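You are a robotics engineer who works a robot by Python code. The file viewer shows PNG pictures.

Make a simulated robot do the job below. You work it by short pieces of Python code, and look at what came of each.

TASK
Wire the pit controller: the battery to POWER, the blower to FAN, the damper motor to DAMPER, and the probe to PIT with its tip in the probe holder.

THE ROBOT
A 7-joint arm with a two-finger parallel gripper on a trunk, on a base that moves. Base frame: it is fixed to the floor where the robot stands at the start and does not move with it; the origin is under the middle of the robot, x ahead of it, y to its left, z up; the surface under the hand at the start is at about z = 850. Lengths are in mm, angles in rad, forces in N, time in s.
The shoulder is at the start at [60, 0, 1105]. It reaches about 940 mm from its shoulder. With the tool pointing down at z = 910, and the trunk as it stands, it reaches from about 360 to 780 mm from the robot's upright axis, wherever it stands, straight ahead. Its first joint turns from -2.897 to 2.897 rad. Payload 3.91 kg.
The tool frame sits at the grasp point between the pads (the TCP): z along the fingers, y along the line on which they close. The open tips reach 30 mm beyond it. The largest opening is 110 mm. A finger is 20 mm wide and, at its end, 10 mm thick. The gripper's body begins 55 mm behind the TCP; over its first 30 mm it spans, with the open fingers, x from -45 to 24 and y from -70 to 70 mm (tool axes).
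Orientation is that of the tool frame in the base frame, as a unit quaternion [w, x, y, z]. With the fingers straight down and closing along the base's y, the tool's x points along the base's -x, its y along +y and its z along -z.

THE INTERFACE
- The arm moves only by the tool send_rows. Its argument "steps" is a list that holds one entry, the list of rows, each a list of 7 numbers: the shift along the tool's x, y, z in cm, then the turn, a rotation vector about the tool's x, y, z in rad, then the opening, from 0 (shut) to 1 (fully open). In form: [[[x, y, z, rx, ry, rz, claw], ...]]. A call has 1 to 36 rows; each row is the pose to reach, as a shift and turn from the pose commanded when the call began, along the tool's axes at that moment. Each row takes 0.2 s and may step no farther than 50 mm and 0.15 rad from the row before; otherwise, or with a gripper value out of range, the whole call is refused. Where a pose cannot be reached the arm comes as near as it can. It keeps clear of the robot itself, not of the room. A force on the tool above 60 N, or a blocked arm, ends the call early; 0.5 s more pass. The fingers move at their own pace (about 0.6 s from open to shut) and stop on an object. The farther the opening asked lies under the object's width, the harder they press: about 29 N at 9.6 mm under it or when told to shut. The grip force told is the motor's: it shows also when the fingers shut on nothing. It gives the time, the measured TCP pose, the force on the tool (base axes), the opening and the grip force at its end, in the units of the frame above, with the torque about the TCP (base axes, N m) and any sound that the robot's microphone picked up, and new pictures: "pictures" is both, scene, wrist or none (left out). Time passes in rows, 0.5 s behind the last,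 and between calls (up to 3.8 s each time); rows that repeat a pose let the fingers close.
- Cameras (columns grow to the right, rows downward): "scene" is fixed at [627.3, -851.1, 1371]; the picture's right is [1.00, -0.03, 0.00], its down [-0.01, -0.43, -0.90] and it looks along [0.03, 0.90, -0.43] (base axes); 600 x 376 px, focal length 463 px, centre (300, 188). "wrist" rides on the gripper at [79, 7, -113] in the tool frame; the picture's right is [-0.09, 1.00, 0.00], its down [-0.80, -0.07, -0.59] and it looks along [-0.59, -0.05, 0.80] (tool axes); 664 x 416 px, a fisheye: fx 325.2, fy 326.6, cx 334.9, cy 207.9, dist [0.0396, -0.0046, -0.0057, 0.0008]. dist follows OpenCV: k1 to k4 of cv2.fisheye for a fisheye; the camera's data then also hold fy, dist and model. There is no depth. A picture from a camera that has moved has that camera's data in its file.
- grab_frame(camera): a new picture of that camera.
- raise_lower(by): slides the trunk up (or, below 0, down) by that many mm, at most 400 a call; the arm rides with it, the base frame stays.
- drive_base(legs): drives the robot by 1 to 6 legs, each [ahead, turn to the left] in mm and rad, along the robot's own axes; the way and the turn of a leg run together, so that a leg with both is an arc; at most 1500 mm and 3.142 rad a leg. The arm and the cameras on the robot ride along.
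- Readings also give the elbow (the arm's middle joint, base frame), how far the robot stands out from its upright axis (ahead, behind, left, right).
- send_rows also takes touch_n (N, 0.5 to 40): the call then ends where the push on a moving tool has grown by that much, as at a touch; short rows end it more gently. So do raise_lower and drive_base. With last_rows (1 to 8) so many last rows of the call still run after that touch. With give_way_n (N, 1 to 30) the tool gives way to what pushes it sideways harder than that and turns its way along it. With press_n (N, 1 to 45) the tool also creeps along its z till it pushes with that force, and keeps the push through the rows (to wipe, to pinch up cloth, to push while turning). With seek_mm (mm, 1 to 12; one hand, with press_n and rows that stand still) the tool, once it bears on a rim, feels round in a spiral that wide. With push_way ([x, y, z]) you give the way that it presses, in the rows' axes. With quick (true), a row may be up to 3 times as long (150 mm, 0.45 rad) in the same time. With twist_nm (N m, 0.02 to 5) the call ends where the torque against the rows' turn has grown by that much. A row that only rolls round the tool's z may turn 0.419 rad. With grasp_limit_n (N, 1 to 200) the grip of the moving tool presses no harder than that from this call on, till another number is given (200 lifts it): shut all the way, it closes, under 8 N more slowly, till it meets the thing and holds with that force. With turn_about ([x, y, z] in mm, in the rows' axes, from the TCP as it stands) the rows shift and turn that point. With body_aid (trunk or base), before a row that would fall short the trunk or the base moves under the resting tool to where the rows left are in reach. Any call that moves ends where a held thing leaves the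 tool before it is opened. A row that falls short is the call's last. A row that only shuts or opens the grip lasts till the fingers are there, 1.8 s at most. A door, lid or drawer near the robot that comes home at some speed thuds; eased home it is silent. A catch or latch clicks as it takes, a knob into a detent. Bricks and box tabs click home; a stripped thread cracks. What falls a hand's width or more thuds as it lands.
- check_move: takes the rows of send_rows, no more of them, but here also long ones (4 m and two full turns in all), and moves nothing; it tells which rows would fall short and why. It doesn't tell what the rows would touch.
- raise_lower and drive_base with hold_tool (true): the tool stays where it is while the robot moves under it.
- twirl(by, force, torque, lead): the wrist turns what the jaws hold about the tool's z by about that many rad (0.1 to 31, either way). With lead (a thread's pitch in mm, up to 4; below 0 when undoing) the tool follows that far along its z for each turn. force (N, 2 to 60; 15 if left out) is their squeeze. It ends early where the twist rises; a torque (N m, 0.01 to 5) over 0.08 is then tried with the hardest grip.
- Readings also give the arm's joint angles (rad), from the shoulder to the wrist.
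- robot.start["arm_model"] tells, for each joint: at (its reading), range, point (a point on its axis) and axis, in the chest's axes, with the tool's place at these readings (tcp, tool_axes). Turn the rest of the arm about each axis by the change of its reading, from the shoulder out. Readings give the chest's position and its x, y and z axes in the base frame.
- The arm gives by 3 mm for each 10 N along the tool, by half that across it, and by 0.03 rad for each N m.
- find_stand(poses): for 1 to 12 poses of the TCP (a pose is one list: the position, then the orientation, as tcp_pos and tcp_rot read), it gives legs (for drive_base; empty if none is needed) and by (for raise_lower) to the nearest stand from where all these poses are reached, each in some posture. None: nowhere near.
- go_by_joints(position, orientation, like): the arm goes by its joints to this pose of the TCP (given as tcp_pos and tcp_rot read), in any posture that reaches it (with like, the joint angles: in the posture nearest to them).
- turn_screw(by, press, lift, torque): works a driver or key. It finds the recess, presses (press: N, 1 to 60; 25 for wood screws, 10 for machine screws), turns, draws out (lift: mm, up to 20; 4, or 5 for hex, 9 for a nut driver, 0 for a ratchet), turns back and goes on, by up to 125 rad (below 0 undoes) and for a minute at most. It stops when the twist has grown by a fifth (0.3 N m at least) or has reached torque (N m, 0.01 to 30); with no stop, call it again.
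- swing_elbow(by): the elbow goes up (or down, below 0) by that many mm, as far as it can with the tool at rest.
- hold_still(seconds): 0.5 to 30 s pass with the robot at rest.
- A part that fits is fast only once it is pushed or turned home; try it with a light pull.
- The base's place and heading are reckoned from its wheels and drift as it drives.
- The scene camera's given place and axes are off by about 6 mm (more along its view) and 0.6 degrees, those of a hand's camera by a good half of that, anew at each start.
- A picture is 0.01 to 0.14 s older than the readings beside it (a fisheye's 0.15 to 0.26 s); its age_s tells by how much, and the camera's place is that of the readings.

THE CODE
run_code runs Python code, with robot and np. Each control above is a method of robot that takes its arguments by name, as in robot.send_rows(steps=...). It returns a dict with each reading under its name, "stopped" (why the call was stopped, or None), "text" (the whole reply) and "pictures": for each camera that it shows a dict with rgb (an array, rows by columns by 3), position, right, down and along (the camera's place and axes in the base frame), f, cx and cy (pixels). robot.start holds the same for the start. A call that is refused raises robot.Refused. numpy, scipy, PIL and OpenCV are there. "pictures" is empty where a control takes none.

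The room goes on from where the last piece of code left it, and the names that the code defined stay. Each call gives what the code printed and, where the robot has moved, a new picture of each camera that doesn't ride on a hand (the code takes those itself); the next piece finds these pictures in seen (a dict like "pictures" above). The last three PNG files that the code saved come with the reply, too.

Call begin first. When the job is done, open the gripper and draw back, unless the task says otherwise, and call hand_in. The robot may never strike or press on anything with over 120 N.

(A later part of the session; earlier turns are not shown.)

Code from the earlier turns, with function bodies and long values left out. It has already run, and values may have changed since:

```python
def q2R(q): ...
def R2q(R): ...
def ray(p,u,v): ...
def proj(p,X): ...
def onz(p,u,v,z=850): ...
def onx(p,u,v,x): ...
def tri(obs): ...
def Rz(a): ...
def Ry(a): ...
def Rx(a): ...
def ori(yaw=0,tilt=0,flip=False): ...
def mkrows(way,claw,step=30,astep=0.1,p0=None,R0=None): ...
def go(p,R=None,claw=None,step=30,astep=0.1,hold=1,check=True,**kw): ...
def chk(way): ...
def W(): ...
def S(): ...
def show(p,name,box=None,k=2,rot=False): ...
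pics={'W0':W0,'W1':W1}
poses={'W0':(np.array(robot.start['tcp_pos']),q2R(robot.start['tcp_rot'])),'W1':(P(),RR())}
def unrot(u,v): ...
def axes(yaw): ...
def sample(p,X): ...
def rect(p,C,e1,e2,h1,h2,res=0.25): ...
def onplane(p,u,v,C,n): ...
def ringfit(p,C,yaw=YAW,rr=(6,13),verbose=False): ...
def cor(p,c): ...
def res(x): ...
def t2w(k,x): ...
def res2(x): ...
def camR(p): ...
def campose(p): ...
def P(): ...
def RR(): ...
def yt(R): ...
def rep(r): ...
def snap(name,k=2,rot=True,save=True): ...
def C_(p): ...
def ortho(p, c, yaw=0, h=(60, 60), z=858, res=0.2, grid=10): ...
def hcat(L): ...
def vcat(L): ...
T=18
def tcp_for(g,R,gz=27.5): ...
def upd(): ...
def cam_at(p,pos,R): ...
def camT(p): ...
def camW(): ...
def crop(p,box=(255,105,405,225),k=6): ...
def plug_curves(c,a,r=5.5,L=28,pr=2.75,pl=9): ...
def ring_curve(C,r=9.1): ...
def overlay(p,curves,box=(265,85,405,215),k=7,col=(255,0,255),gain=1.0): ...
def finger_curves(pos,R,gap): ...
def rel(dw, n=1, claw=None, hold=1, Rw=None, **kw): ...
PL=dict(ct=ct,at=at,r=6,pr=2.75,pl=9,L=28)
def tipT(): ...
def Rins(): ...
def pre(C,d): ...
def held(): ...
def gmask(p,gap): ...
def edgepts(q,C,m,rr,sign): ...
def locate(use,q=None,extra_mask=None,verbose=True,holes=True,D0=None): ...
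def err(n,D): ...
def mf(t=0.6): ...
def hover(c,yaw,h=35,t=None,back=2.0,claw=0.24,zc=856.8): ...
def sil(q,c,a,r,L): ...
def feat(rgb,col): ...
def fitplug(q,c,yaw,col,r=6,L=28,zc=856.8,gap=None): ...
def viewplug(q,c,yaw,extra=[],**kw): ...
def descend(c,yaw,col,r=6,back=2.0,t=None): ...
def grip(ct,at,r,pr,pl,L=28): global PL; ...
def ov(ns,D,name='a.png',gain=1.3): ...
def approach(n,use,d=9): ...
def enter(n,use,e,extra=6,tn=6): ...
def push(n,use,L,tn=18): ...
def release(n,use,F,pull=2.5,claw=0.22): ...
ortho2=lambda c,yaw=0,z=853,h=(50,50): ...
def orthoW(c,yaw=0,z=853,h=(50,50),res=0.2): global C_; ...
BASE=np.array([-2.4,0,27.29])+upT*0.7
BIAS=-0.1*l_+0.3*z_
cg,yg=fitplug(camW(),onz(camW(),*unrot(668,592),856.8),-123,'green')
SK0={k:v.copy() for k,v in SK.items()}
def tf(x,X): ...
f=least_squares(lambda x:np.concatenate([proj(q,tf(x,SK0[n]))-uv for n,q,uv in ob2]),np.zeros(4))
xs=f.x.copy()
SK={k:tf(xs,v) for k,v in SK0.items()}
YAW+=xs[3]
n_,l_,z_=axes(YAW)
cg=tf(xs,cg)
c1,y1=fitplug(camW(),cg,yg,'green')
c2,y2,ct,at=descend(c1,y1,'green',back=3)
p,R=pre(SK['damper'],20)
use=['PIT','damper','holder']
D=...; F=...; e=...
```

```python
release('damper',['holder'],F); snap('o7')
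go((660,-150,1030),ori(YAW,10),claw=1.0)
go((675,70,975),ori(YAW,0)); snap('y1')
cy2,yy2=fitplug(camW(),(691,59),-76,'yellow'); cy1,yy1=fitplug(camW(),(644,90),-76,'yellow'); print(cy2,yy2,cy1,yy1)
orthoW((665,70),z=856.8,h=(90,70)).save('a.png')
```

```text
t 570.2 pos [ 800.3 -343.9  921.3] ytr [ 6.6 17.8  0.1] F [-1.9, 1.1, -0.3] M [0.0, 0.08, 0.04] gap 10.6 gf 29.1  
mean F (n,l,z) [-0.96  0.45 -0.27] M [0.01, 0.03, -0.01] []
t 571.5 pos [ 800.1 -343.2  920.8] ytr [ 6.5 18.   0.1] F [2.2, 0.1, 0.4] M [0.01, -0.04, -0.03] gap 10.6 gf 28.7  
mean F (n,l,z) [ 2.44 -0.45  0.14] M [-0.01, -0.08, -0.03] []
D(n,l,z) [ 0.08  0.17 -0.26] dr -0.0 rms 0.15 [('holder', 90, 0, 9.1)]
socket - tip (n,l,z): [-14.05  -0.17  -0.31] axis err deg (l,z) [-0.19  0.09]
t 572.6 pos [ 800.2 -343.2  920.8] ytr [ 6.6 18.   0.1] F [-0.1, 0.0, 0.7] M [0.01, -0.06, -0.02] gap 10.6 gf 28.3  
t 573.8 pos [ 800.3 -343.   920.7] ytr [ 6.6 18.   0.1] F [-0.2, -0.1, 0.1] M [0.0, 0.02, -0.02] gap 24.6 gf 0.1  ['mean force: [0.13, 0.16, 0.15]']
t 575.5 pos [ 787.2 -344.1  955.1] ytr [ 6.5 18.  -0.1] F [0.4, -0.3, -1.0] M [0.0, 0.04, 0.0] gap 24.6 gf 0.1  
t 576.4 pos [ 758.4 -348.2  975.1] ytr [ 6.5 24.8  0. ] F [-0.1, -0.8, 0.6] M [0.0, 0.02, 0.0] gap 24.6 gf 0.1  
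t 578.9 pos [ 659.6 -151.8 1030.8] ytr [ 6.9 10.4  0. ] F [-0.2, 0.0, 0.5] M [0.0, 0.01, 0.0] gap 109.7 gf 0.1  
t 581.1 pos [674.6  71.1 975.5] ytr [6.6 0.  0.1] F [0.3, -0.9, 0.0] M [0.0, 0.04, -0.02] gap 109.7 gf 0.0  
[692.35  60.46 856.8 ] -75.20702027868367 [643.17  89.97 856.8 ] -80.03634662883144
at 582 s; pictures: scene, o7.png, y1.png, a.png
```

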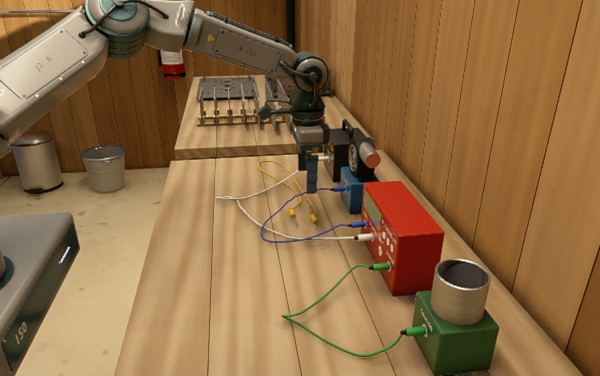

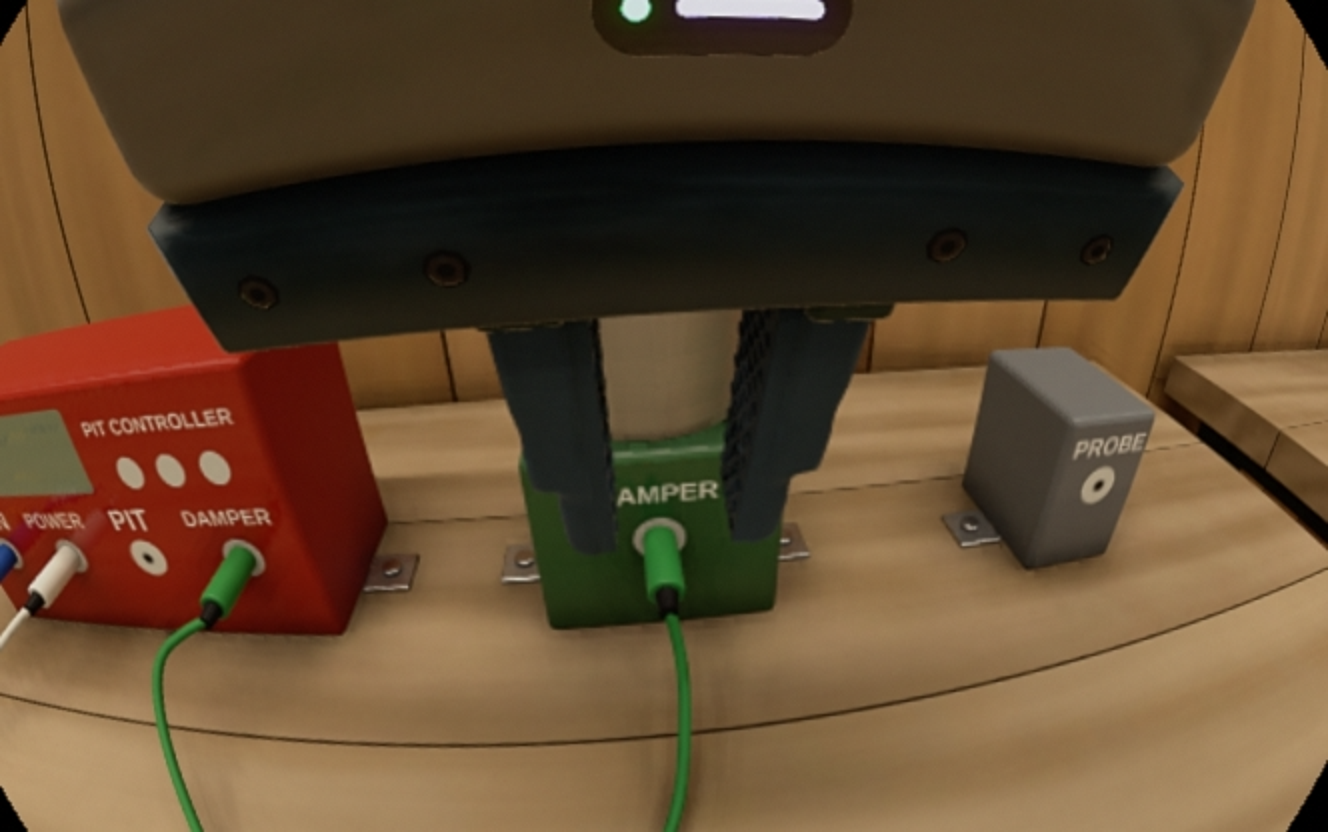

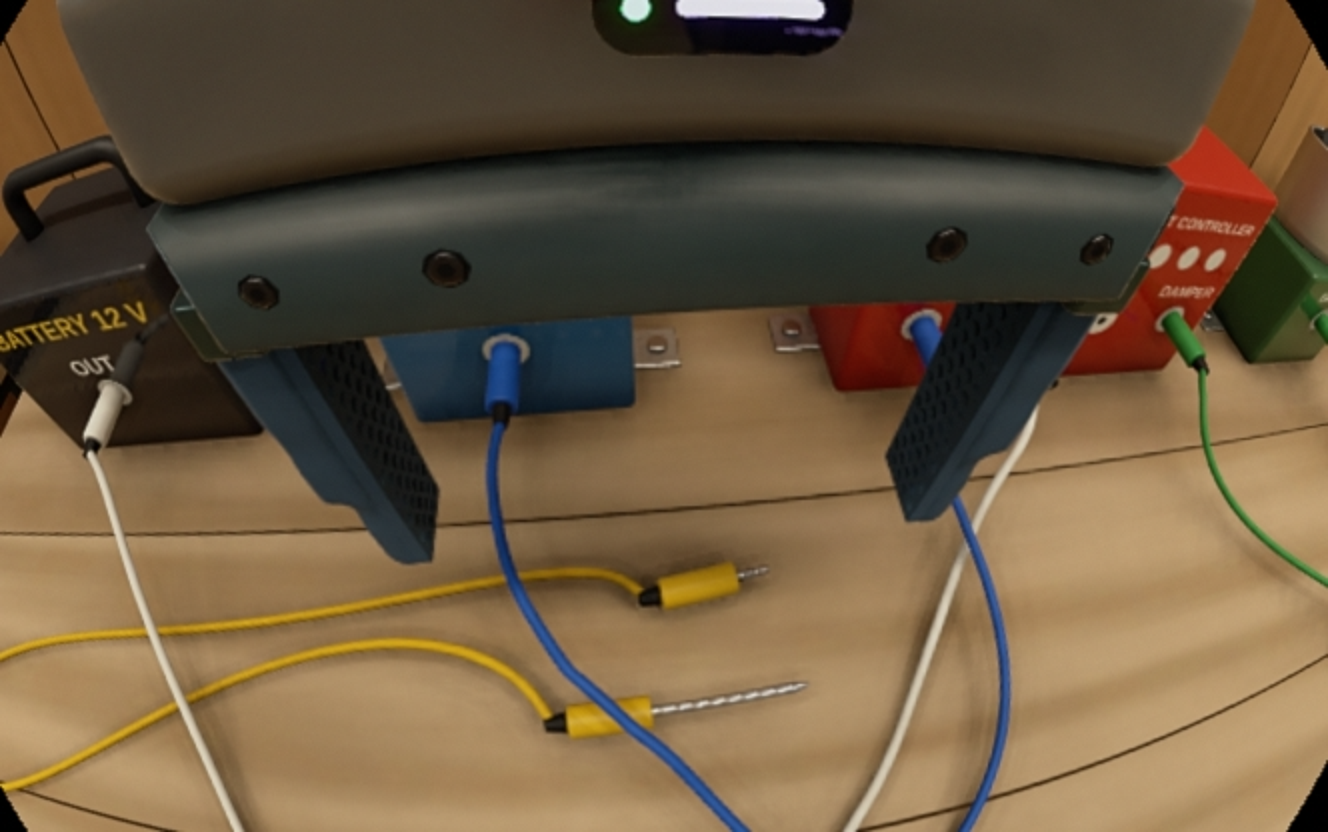

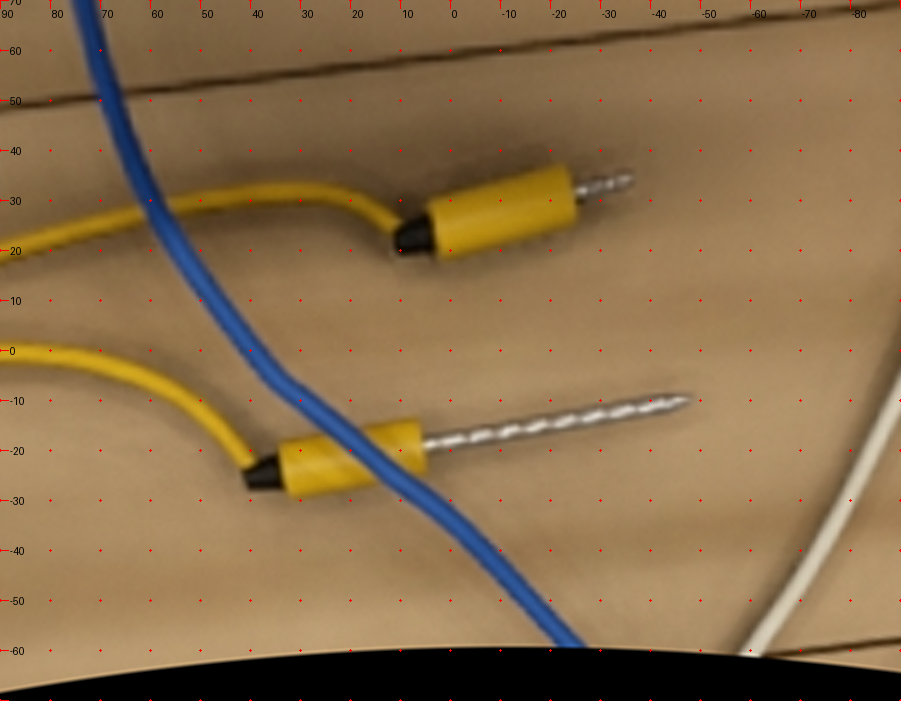

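```python
go((670,70,1000),ori(-35,8),claw=0.23,astep=0.08)
p,R=hover(cy2,yy2,back=3,h=100); go(p,R,astep=0.08)
p,R=hover(cy2,yy2,back=3); go(p,R,step=12,touch_n=6); snap('h5')
c1,y1=fitplug(camW(),cy2,yy2,'yellow'); print(c1,y1)
```

```text
t 584.2 pos [ 669.9   70.3 1001.4] ytr [-34.9   7.8  -0.2] F [0.1, -0.2, 1.1] M [-0.01, -0.03, 0.0] gap 25.6 gf 0.1  
t 586.6 pos [688.   72.3 982.1] ytr [-75.3  17.8   0.1] F [-0.8, -0.2, -0.5] M [-0.05, 0.01, 0.02] gap 25.6 gf 0.1  
t 589.6 pos [690.8  70.4 917.8] ytr [-75.1  18.4  -0.1] F [-0.1, -0.5, -0.1] M [-0.02, -0.02, 0.06] gap 25.6 gf 0.1  
[691.64  59.49 856.8 ] -75.52330490033304
at 590 s; pictures: scene, h5.png
```

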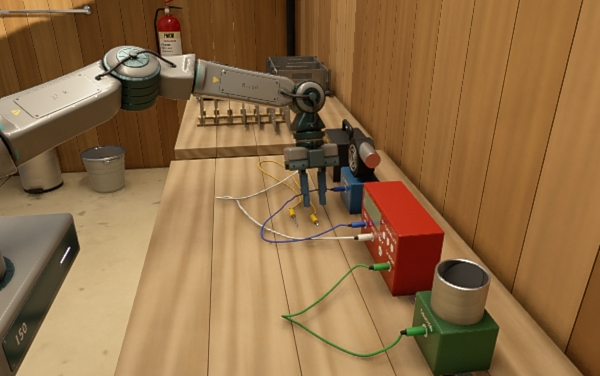

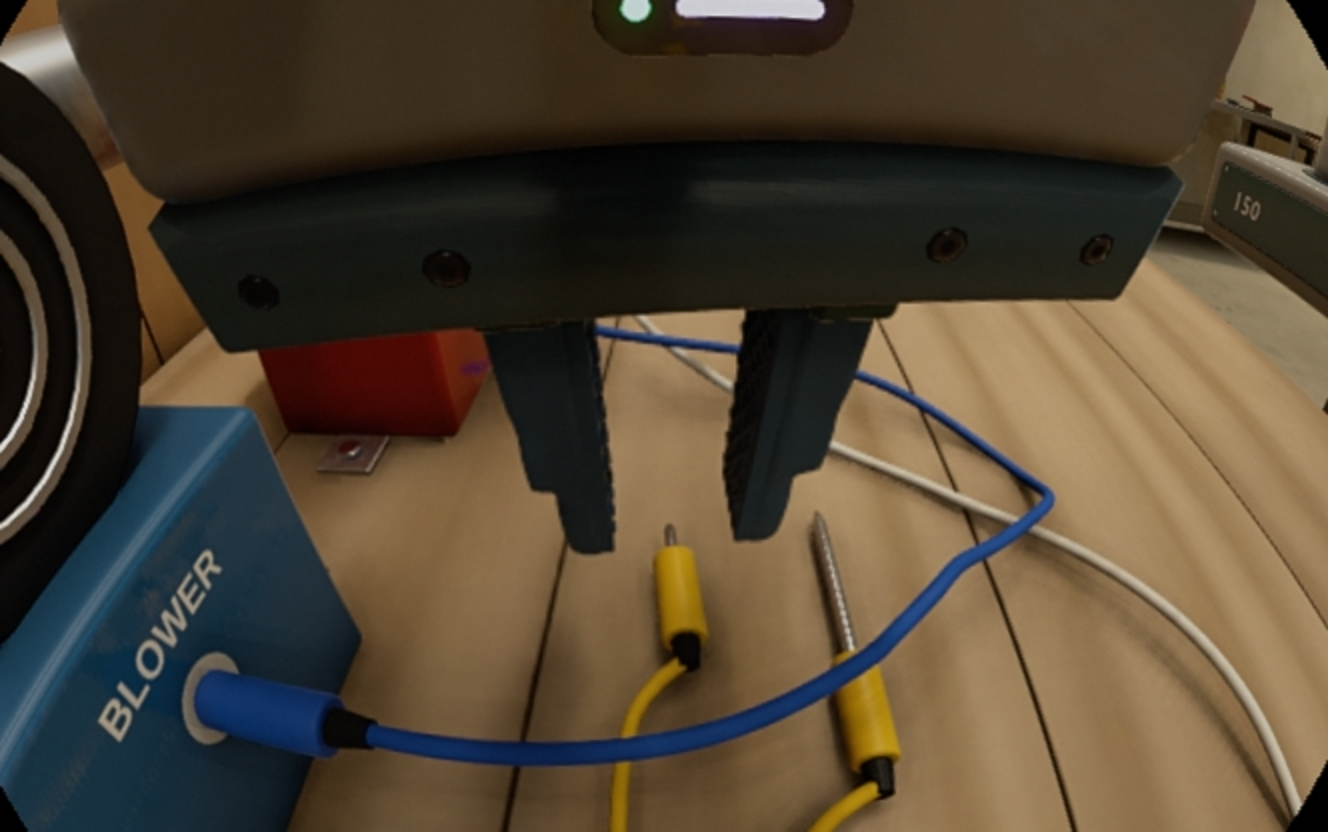

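```python
c2,y2,ct,at=descend(c1,y1,'yellow',back=3)
if abs(ct[1])<3 and abs(at[1])<0.06 and -5.5<ct[0]<0: grip(ct,at,6,1.75,12)
```

```text
t 591.4 pos [689.3  70.2 888.6] ytr [-75.2  17.8   0. ] F [-0.2, 0.6, -0.4] M [-0.03, 0.03, 0.0] gap 25.6 gf 0.0  
t 594.8 pos [688.6  72.1 881.5] ytr [-75.6  17.9  -0. ] F [0.0, -0.8, 0.0] M [0.01, 0.03, -0.03] gap 25.6 gf 0.3 STOP stopped in row 14: the force on the tool changed by as much as was asked; the commanded pose now lies on the row's line, as far along as the tool got ["stopped in row 14: the force on the tool changed by as much as was asked; the commanded pose now lies on the row's line, as far along as the tool got"]
low 849.8 plug [690.61  60.97 856.43] -73.31129262188513 in tool [-3.03 -0.75 27.27] [-0.95  0.04  0.31]
t 595.5 pos [688.6  72.2 881.5] ytr [-75.6  17.9  -0.1] F [-0.1, 0.6, 1.0] M [-0.04, 0.01, 0.03] gap 25.6 gf 0.1  
t 596.9 pos [688.6  72.5 881.5] ytr [-75.6  17.9  -0.1] F [-0.4, -0.2, 0.9] M [0.01, -0.01, -0.02] gap 10.6 gf 29.1  ['mean force: [-0.29, 0.04, 0.48]']
t 598.8 pos [687.   70.9 921.9] ytr [-75.6  17.9  -0.1] F [0.5, -0.3, 0.1] M [-0.04, -0.01, 0.0] gap 10.6 gf 28.9
at 599 s; pictures: scene, a.png
```

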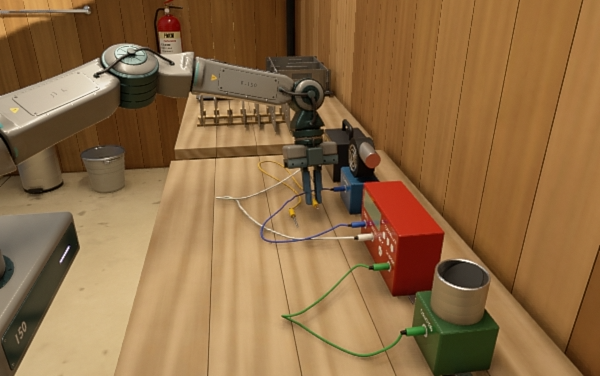

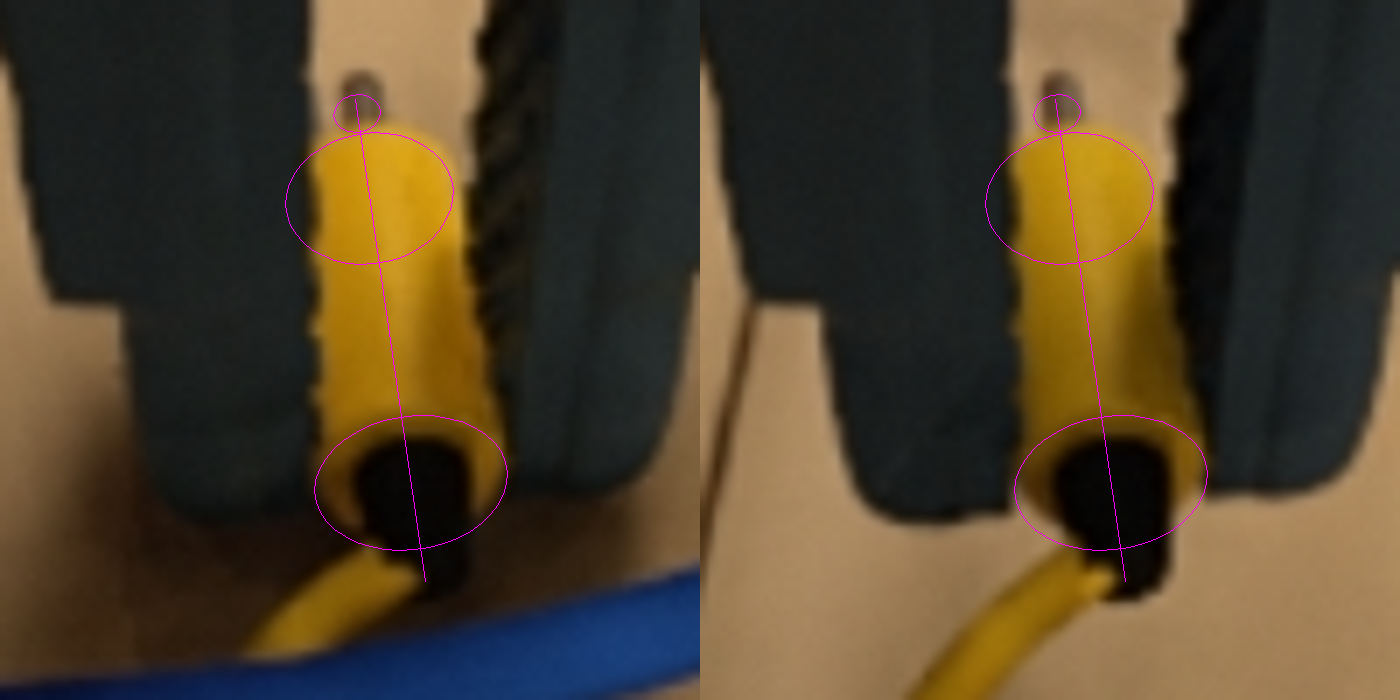

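```python
PL['ct']=BASE+PL['at']*0.4; PL['pl']=14
go((680,10,975),None,step=8)
go((670,-70,990),ori(-45,T),step=8,astep=0.06)
go((680,-135,985),ori(YAW,T),step=8,astep=0.06)
show(S(),'s.png',box=(180,130,460,340),k=4)
p,R=pre(SK['PIT'],45); go(p+[0,0,20],R,step=8)
p,R=pre(SK['PIT'],20); go(p,R,step=8); snap('i8')
D=locate(['PIT']); e=err('PIT',D)
ov(['PIT'],D)
```

```text
t 601.9 pos [682.   10.4 975.3] ytr [-75.7  17.9   0. ] F [-0.2, -0.8, 0.3] M [0.01, 0.02, 0.03] gap 10.6 gf 28.5  
t 604.6 pos [669.5 -70.5 988.7] ytr [-45.1  17.7   0.1] F [0.8, 0.6, -0.8] M [-0.02, 0.03, 0.0] gap 10.6 gf 29.1  
t 608.2 pos [ 681.2 -134.8  985.4] ytr [ 6.8 18.1 -0.3] F [-0.2, 1.1, 0.7] M [0.03, 0.01, -0.01] gap 10.6 gf 29.1  
t 610.1 pos [ 716.2 -142.7  940.6] ytr [ 6.7 18.   0.1] F [-0.6, 0.2, -0.3] M [0.02, 0.0, -0.01] gap 10.6 gf 29.1  
t 611.9 pos [ 742.1 -139.5  921. ] ytr [ 6.7 17.9  0.1] F [0.8, 0.0, -0.6] M [0.03, 0.06, 0.01] gap 10.6 gf 28.9  
D(n,l,z) [0.35 0.11 0.03] dr -0.0 rms 0.11 [('PIT', 46, 0, 9.09), ('PIT', 46, 1, 2.23)]
socket - tip (n,l,z): [20.03  0.09 -0.22] axis err deg (l,z) [-0.05 -0.01]
at 612 s; pictures: scene, s.png, i8.png, a.png
```

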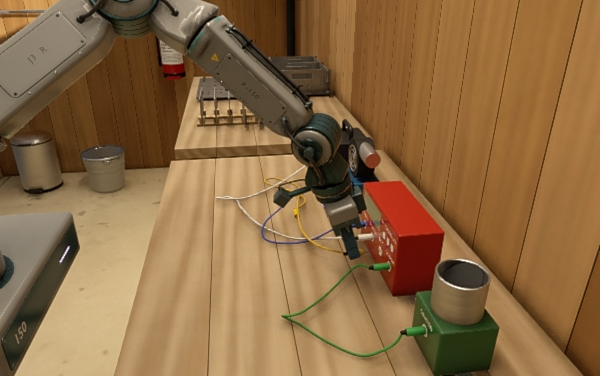

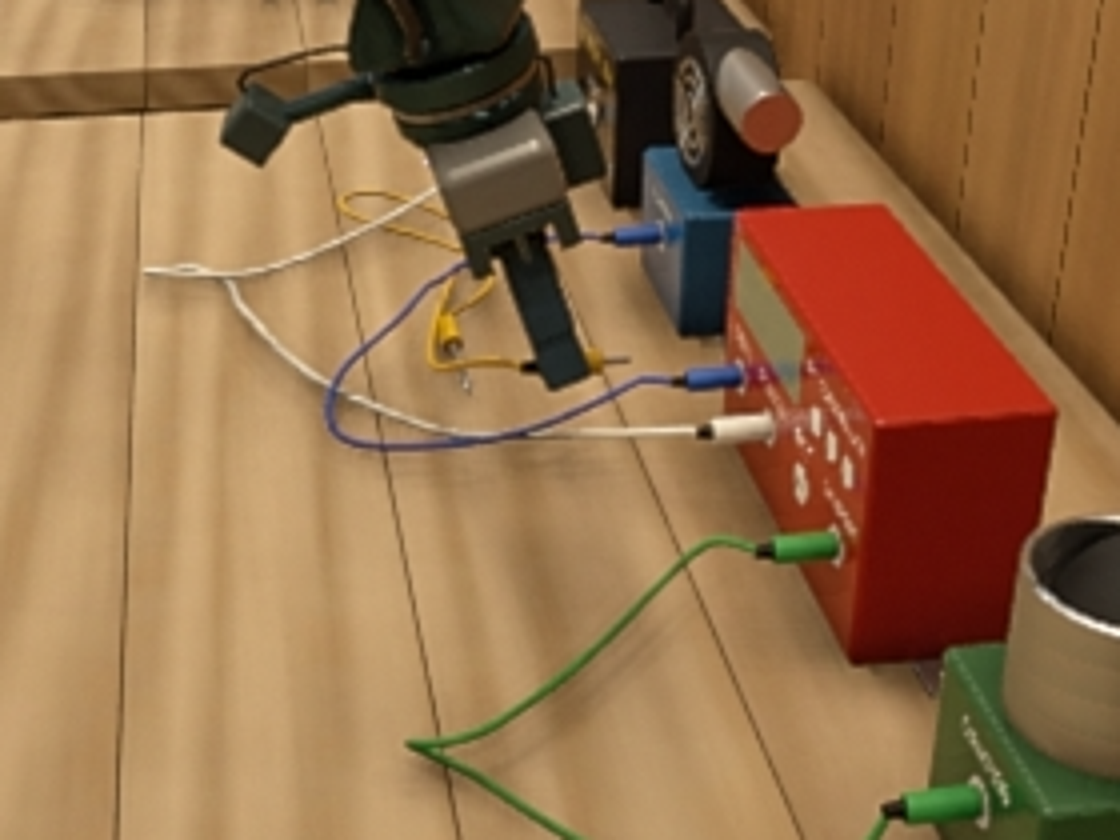

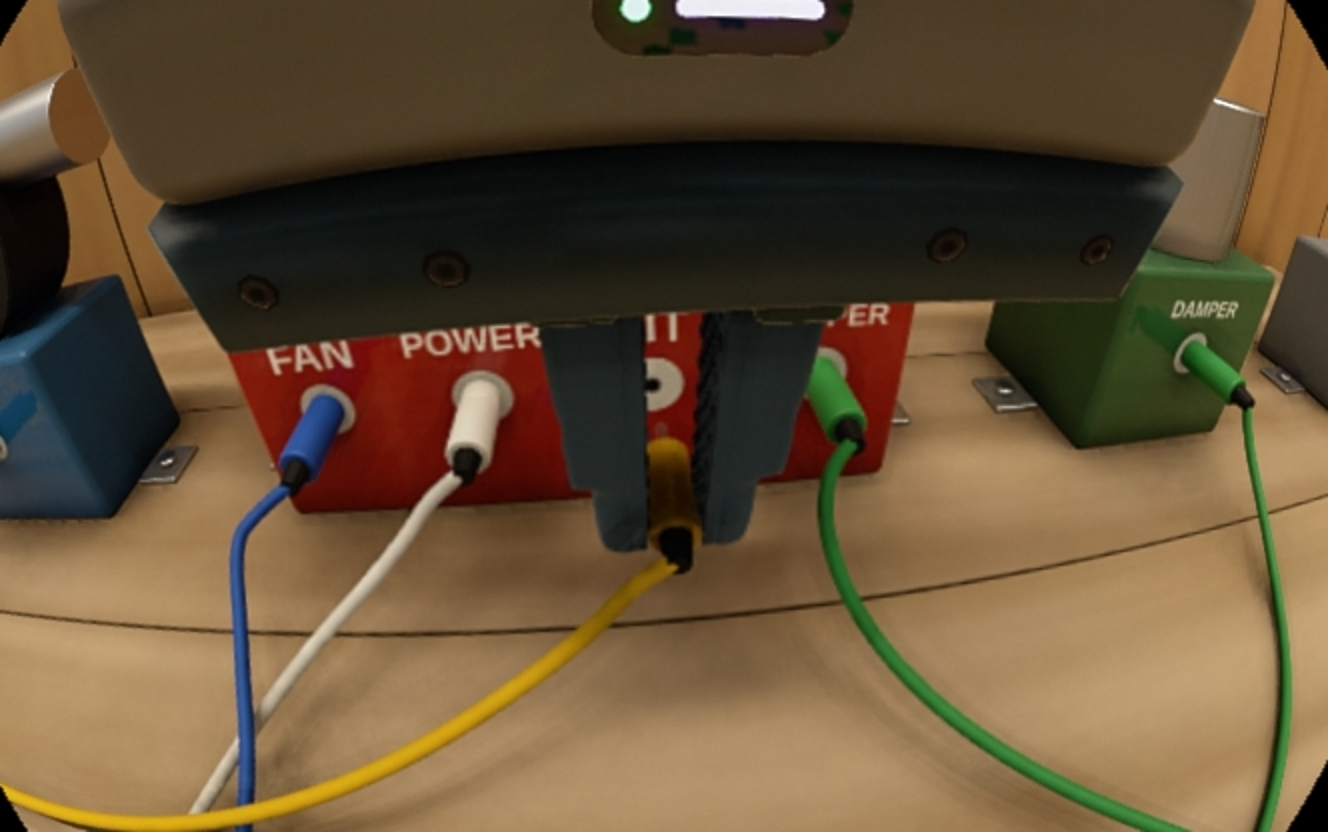

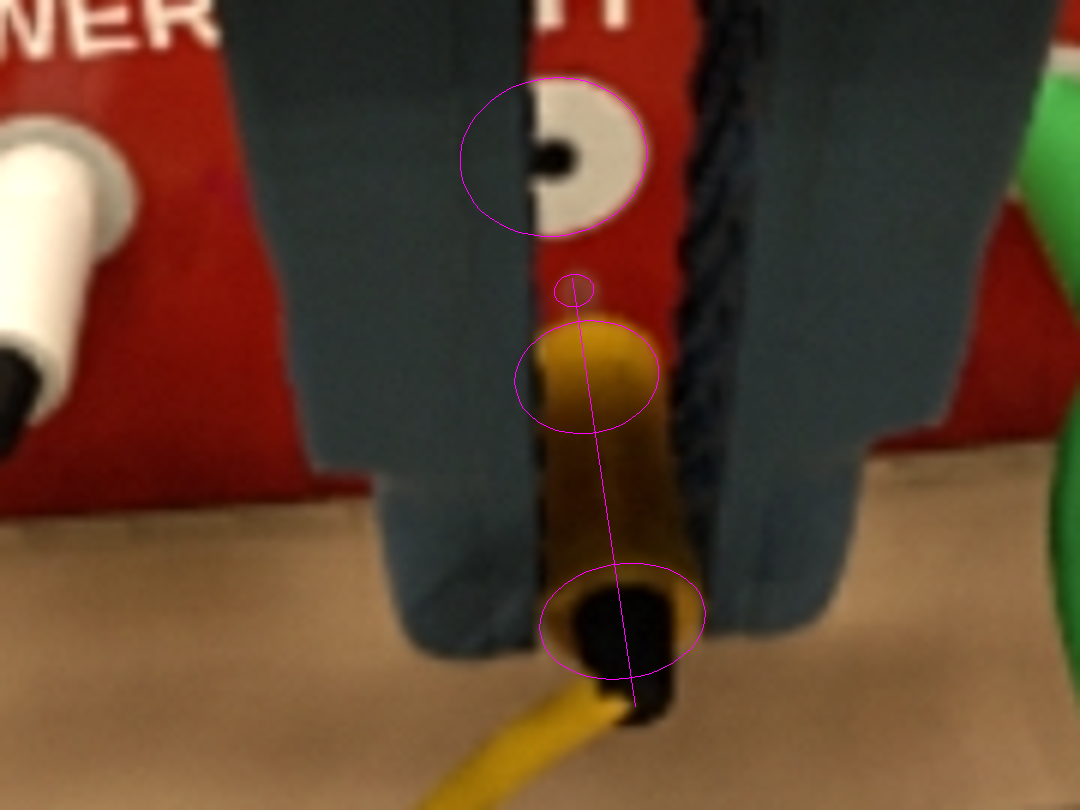

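```python
BIAS=-0.15*l_+0.1*z_
rel(e-BIAS-n_*11,n=4); snap('tmp',save=False)
D=locate(['PIT']); e=err('PIT',D); Dk=D.copy()
rel(e-BIAS-n_*4,n=3)
rel(n_*19,n=28,hold=0,touch_n=5); mf(); e=err('PIT',Dk)
if e@n_<-3.5:
    L=e@n_+14+8; rel(n_*L,n=int(L*1.7),hold=0,touch_n=18); F=mf(); e=err('PIT',Dk)
ov(['PIT'],Dk,gain=1.6)
```

```text
t 613.4 pos [ 752.  -137.7  920.8] ytr [ 6.7 17.9  0.1] F [-0.1, -0.1, -0.3] M [-0.01, 0.01, -0.03] gap 10.6 gf 28.9  
D(n,l,z) [ 0.63 -0.16  0.14] dr -0.0 rms 0.4 [('PIT', 41, 0, 9.09), ('PIT', 58, 1, 2.29)]
socket - tip (n,l,z): [10.53 -0.44  0.17] axis err deg (l,z) [-0.03  0.04]
t 614.9 pos [ 756.9 -137.4  920.9] ytr [ 6.7 17.9  0.1] F [0.6, 0.0, 0.3] M [-0.02, 0.03, -0.04] gap 10.6 gf 29.3  
t 619.8 pos [ 769.4 -134.3  920.9] ytr [ 6.7 17.8  0.1] F [0.7, 1.7, -0.8] M [0.01, -0.04, 0.01] gap 10.6 gf 29.1 STOP stopped in row 22: the force on the tool changed by as much as was asked; the commanded pose now lies on the row's line, as far along as the tool got ["stopped in row 22: the force on the tool changed by as much as was asked; the commanded pose now lies on the row's line, as far along as the tool got"]
mean F (n,l,z) [0.43 1.37 0.36] M [0.05, -0.01, 0.07] []
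socket - tip (n,l,z): [-7.9  -1.56 -0.32] axis err deg (l,z) [0.16 0.16]
t 625.8 pos [ 775.7 -135.6  920.6] ytr [ 6.9 17.3  0.2] F [-4.9, 0.7, 2.5] M [0.04, 0.07, 0.04] gap 10.6 gf 28.9 STOP stopped in row 23: the force on the tool changed by as much as was asked; the commanded pose now lies on the row's line, as far along as the tool got ['heard: snap', "stopped in row 23: the force on the tool changed by as much as was asked; the commanded pose now lies on the row's line, as far along as the tool got"]
mean F (n,l,z) [-4.14  2.01  1.04] M [0.08, 0.08, 0.07] []
socket - tip (n,l,z): [-13.49  -0.85   1.4 ] axis err deg (l,z) [ 0.38 -0.4 ]
at 626 s; pictures: scene, a.png
```

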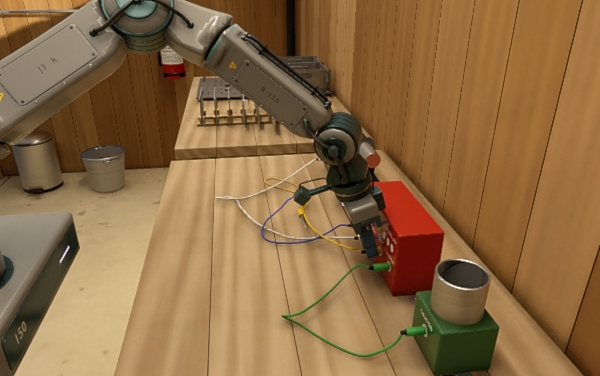

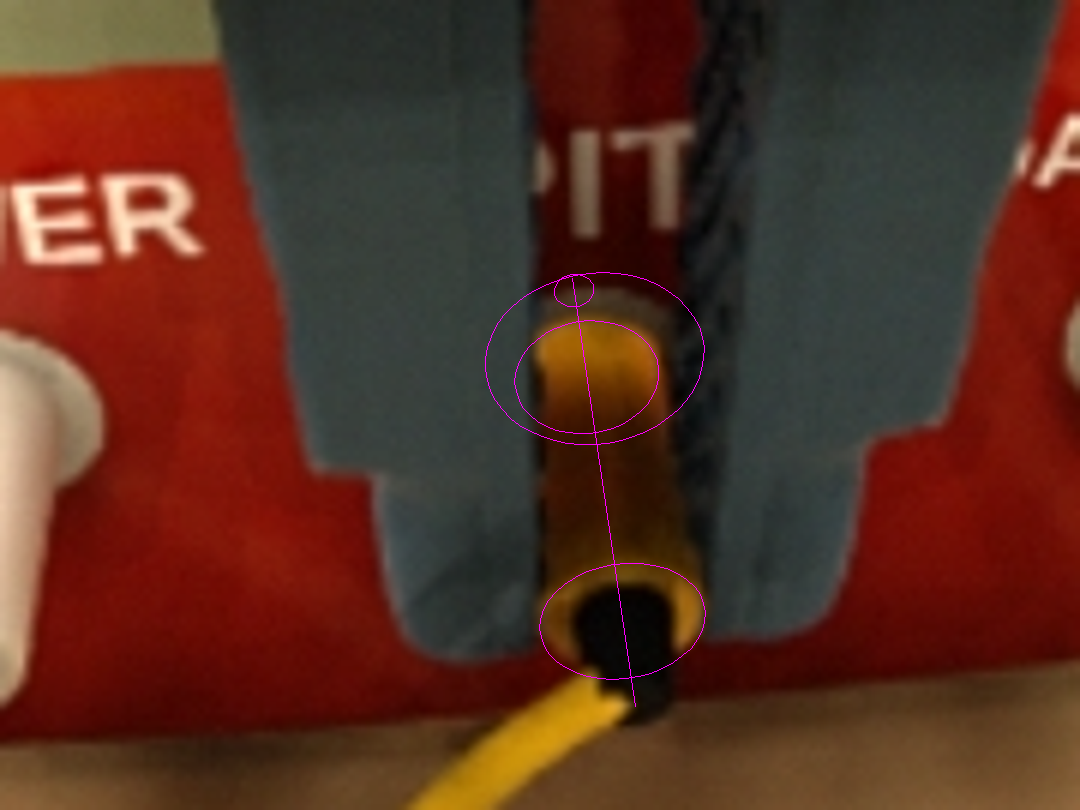

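```python
release('PIT',None,F,claw=0.2); snap('o8')
go((680,0,1010),ori(YAW,5),claw=1.0)
go((670,80,975),ori(YAW,0)); snap('y2')
go((650,60,985),ori(-76,18),astep=0.08); snap('y3')
```

```text
t 627.6 pos [ 774.9 -135.9  920. ] ytr [ 7.  17.9  0.2] F [-0.5, 2.2, 2.0] M [0.05, -0.03, 0.1] gap 10.6 gf 29.3  
mean F (n,l,z) [-0.34  2.12  2.16] M [0.09, -0.07, 0.08] []
t 628.9 pos [ 775.  -135.9  920. ] ytr [ 7.  18.   0.2] F [3.7, 3.3, 0.1] M [0.1, -0.07, 0.06] gap 10.6 gf 29.3  
mean F (n,l,z) [2.65 1.92 0.63] M [0.06, -0.05, 0.08] []
t 630.0 pos [ 774.8 -135.6  920.2] ytr [ 7.  17.8  0.2] F [0.8, 3.2, -1.6] M [0.05, 0.01, 0.05] gap 10.6 gf 29.3  
t 631.2 pos [ 774.6 -136.3  921.1] ytr [ 6.9 17.7  0.2] F [1.4, 0.2, -0.7] M [0.0, -0.01, -0.02] gap 22.5 gf 0.1  ['mean force: [0.25, 0.41, -0.31]']
t 632.6 pos [ 763.2 -136.2  955.6] ytr [ 7.  17.7  0.2] F [-0.4, -0.4, -0.3] M [-0.01, 0.01, 0.02] gap 22.5 gf 0.0  
t 633.6 pos [ 732.8 -139.6  975.6] ytr [ 6.7 24.9 -0.3] F [-0.4, -0.8, 0.2] M [0.01, 0.01, 0.0] gap 22.5 gf 0.1  
t 635.8 pos [ 681.5   -1.1 1011.2] ytr [6.4 5.1 0.1] F [0.0, -0.2, 0.2] M [0.01, -0.02, -0.01] gap 110.2 gf 0.0  
t 636.9 pos [669.9  80.8 974.3] ytr [6.8 0.  0.1] F [0.9, 0.2, 0.0] M [0.03, -0.01, -0.03] gap 110.2 gf 0.0  
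t 641.6 pos [649.6  60.  985.8] ytr [-76.   18.2  -0.1] F [-0.1, -0.6, -0.2] M [-0.04, 0.01, 0.0] gap 110.2 gf 0.1
at 642 s; pictures: scene, o8.png, y2.png, y3.png
```

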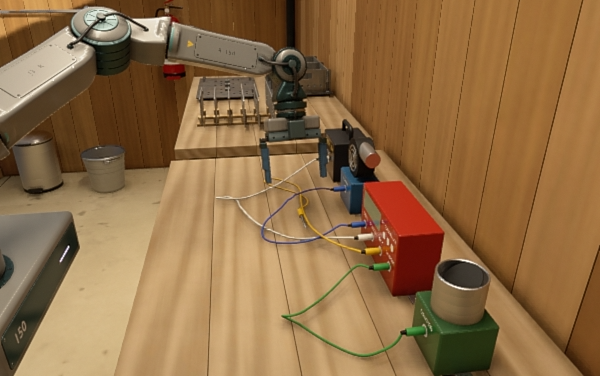

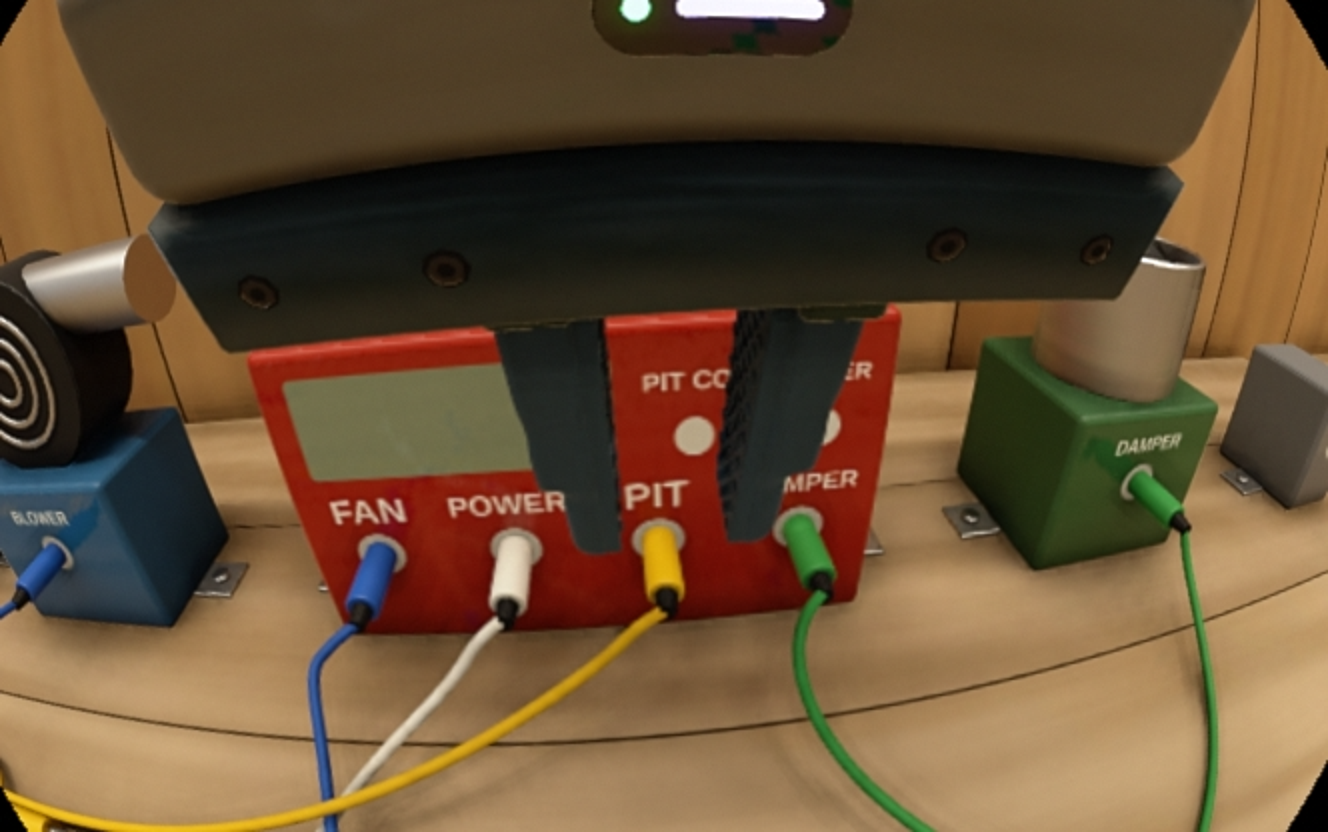

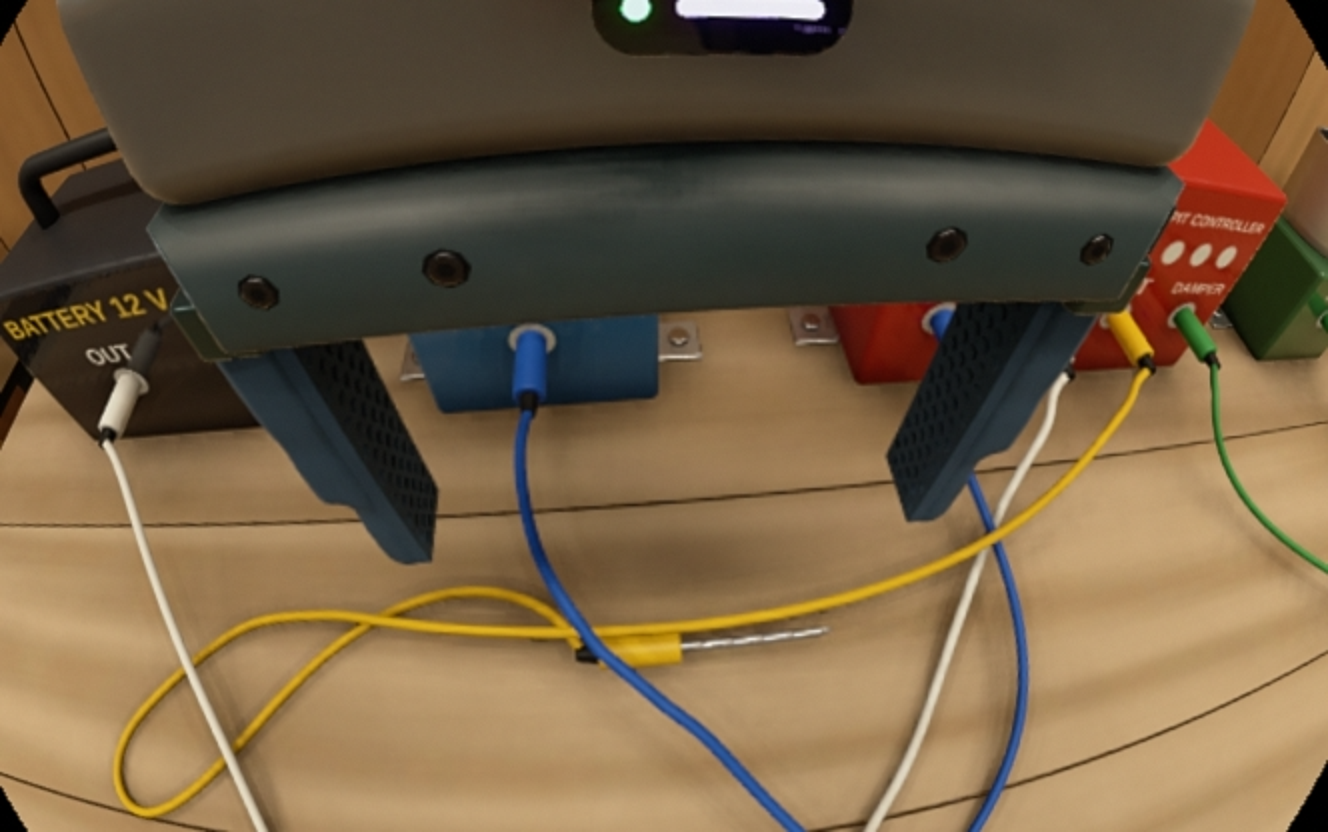

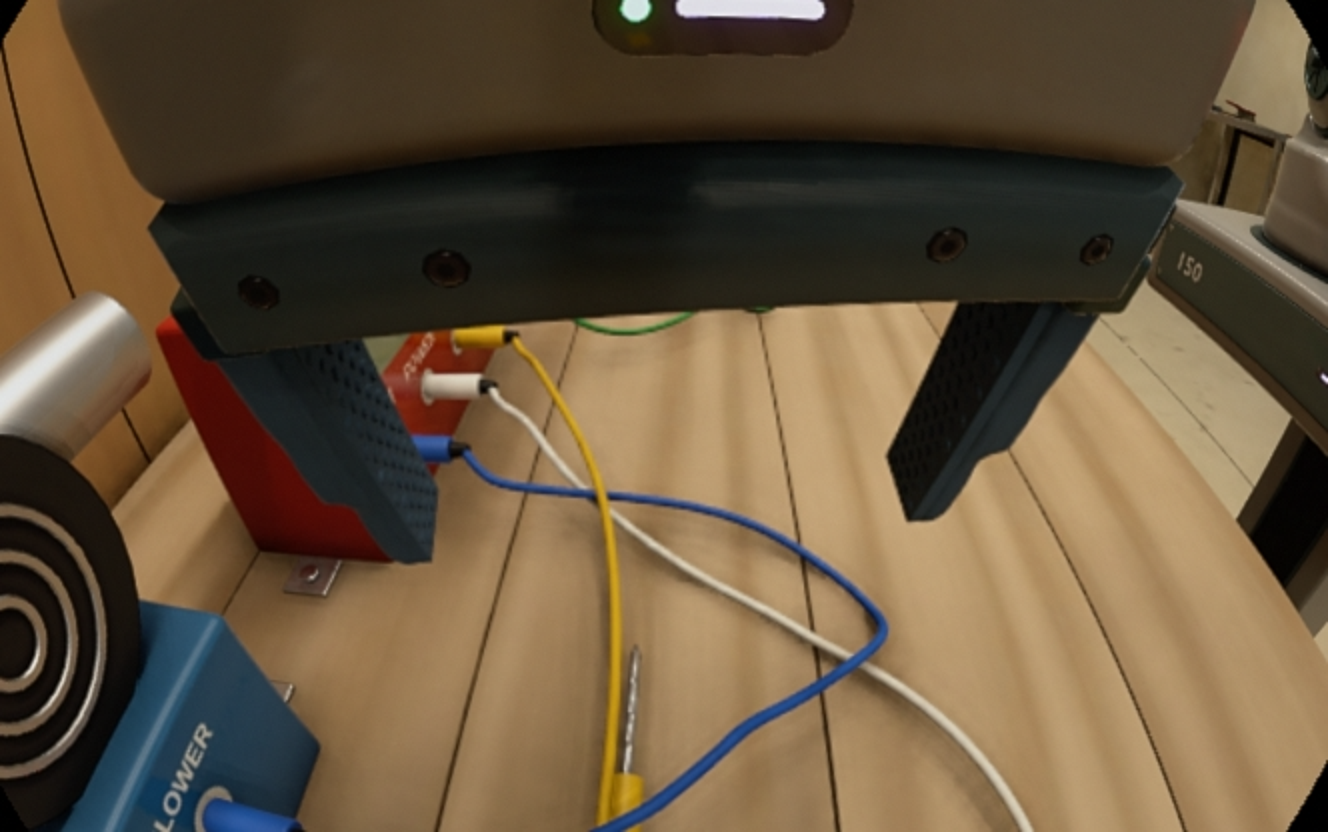

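```python
go((655,100,960),ori(-76,18)); snap('y4')
qa=cam_at(pics['y2'],*poses['y2']); qb=cam_at(pics['y3'],*poses['y3']); qc=camW()
print('tip',tri([(qa,*unrot(827,631)),(qb,*unrot(637,646))]))
show(pics['y2'],'a.png',box=(200,60,440,150),k=6,rot=True)
```

```text
t 643.0 pos [653.3 100.1 959.2] ytr [-76.1  17.9   0.4] F [-0.6, 0.1, 1.0] M [0.02, 0.02, 0.01] gap 110.2 gf 0.1  
tip (array([668.69,  24.4 , 861.47]), [array([-0.2,  0.5]), array([-0.4, -0.3])])
at 643 s; pictures: scene, y4.png, a.png
```

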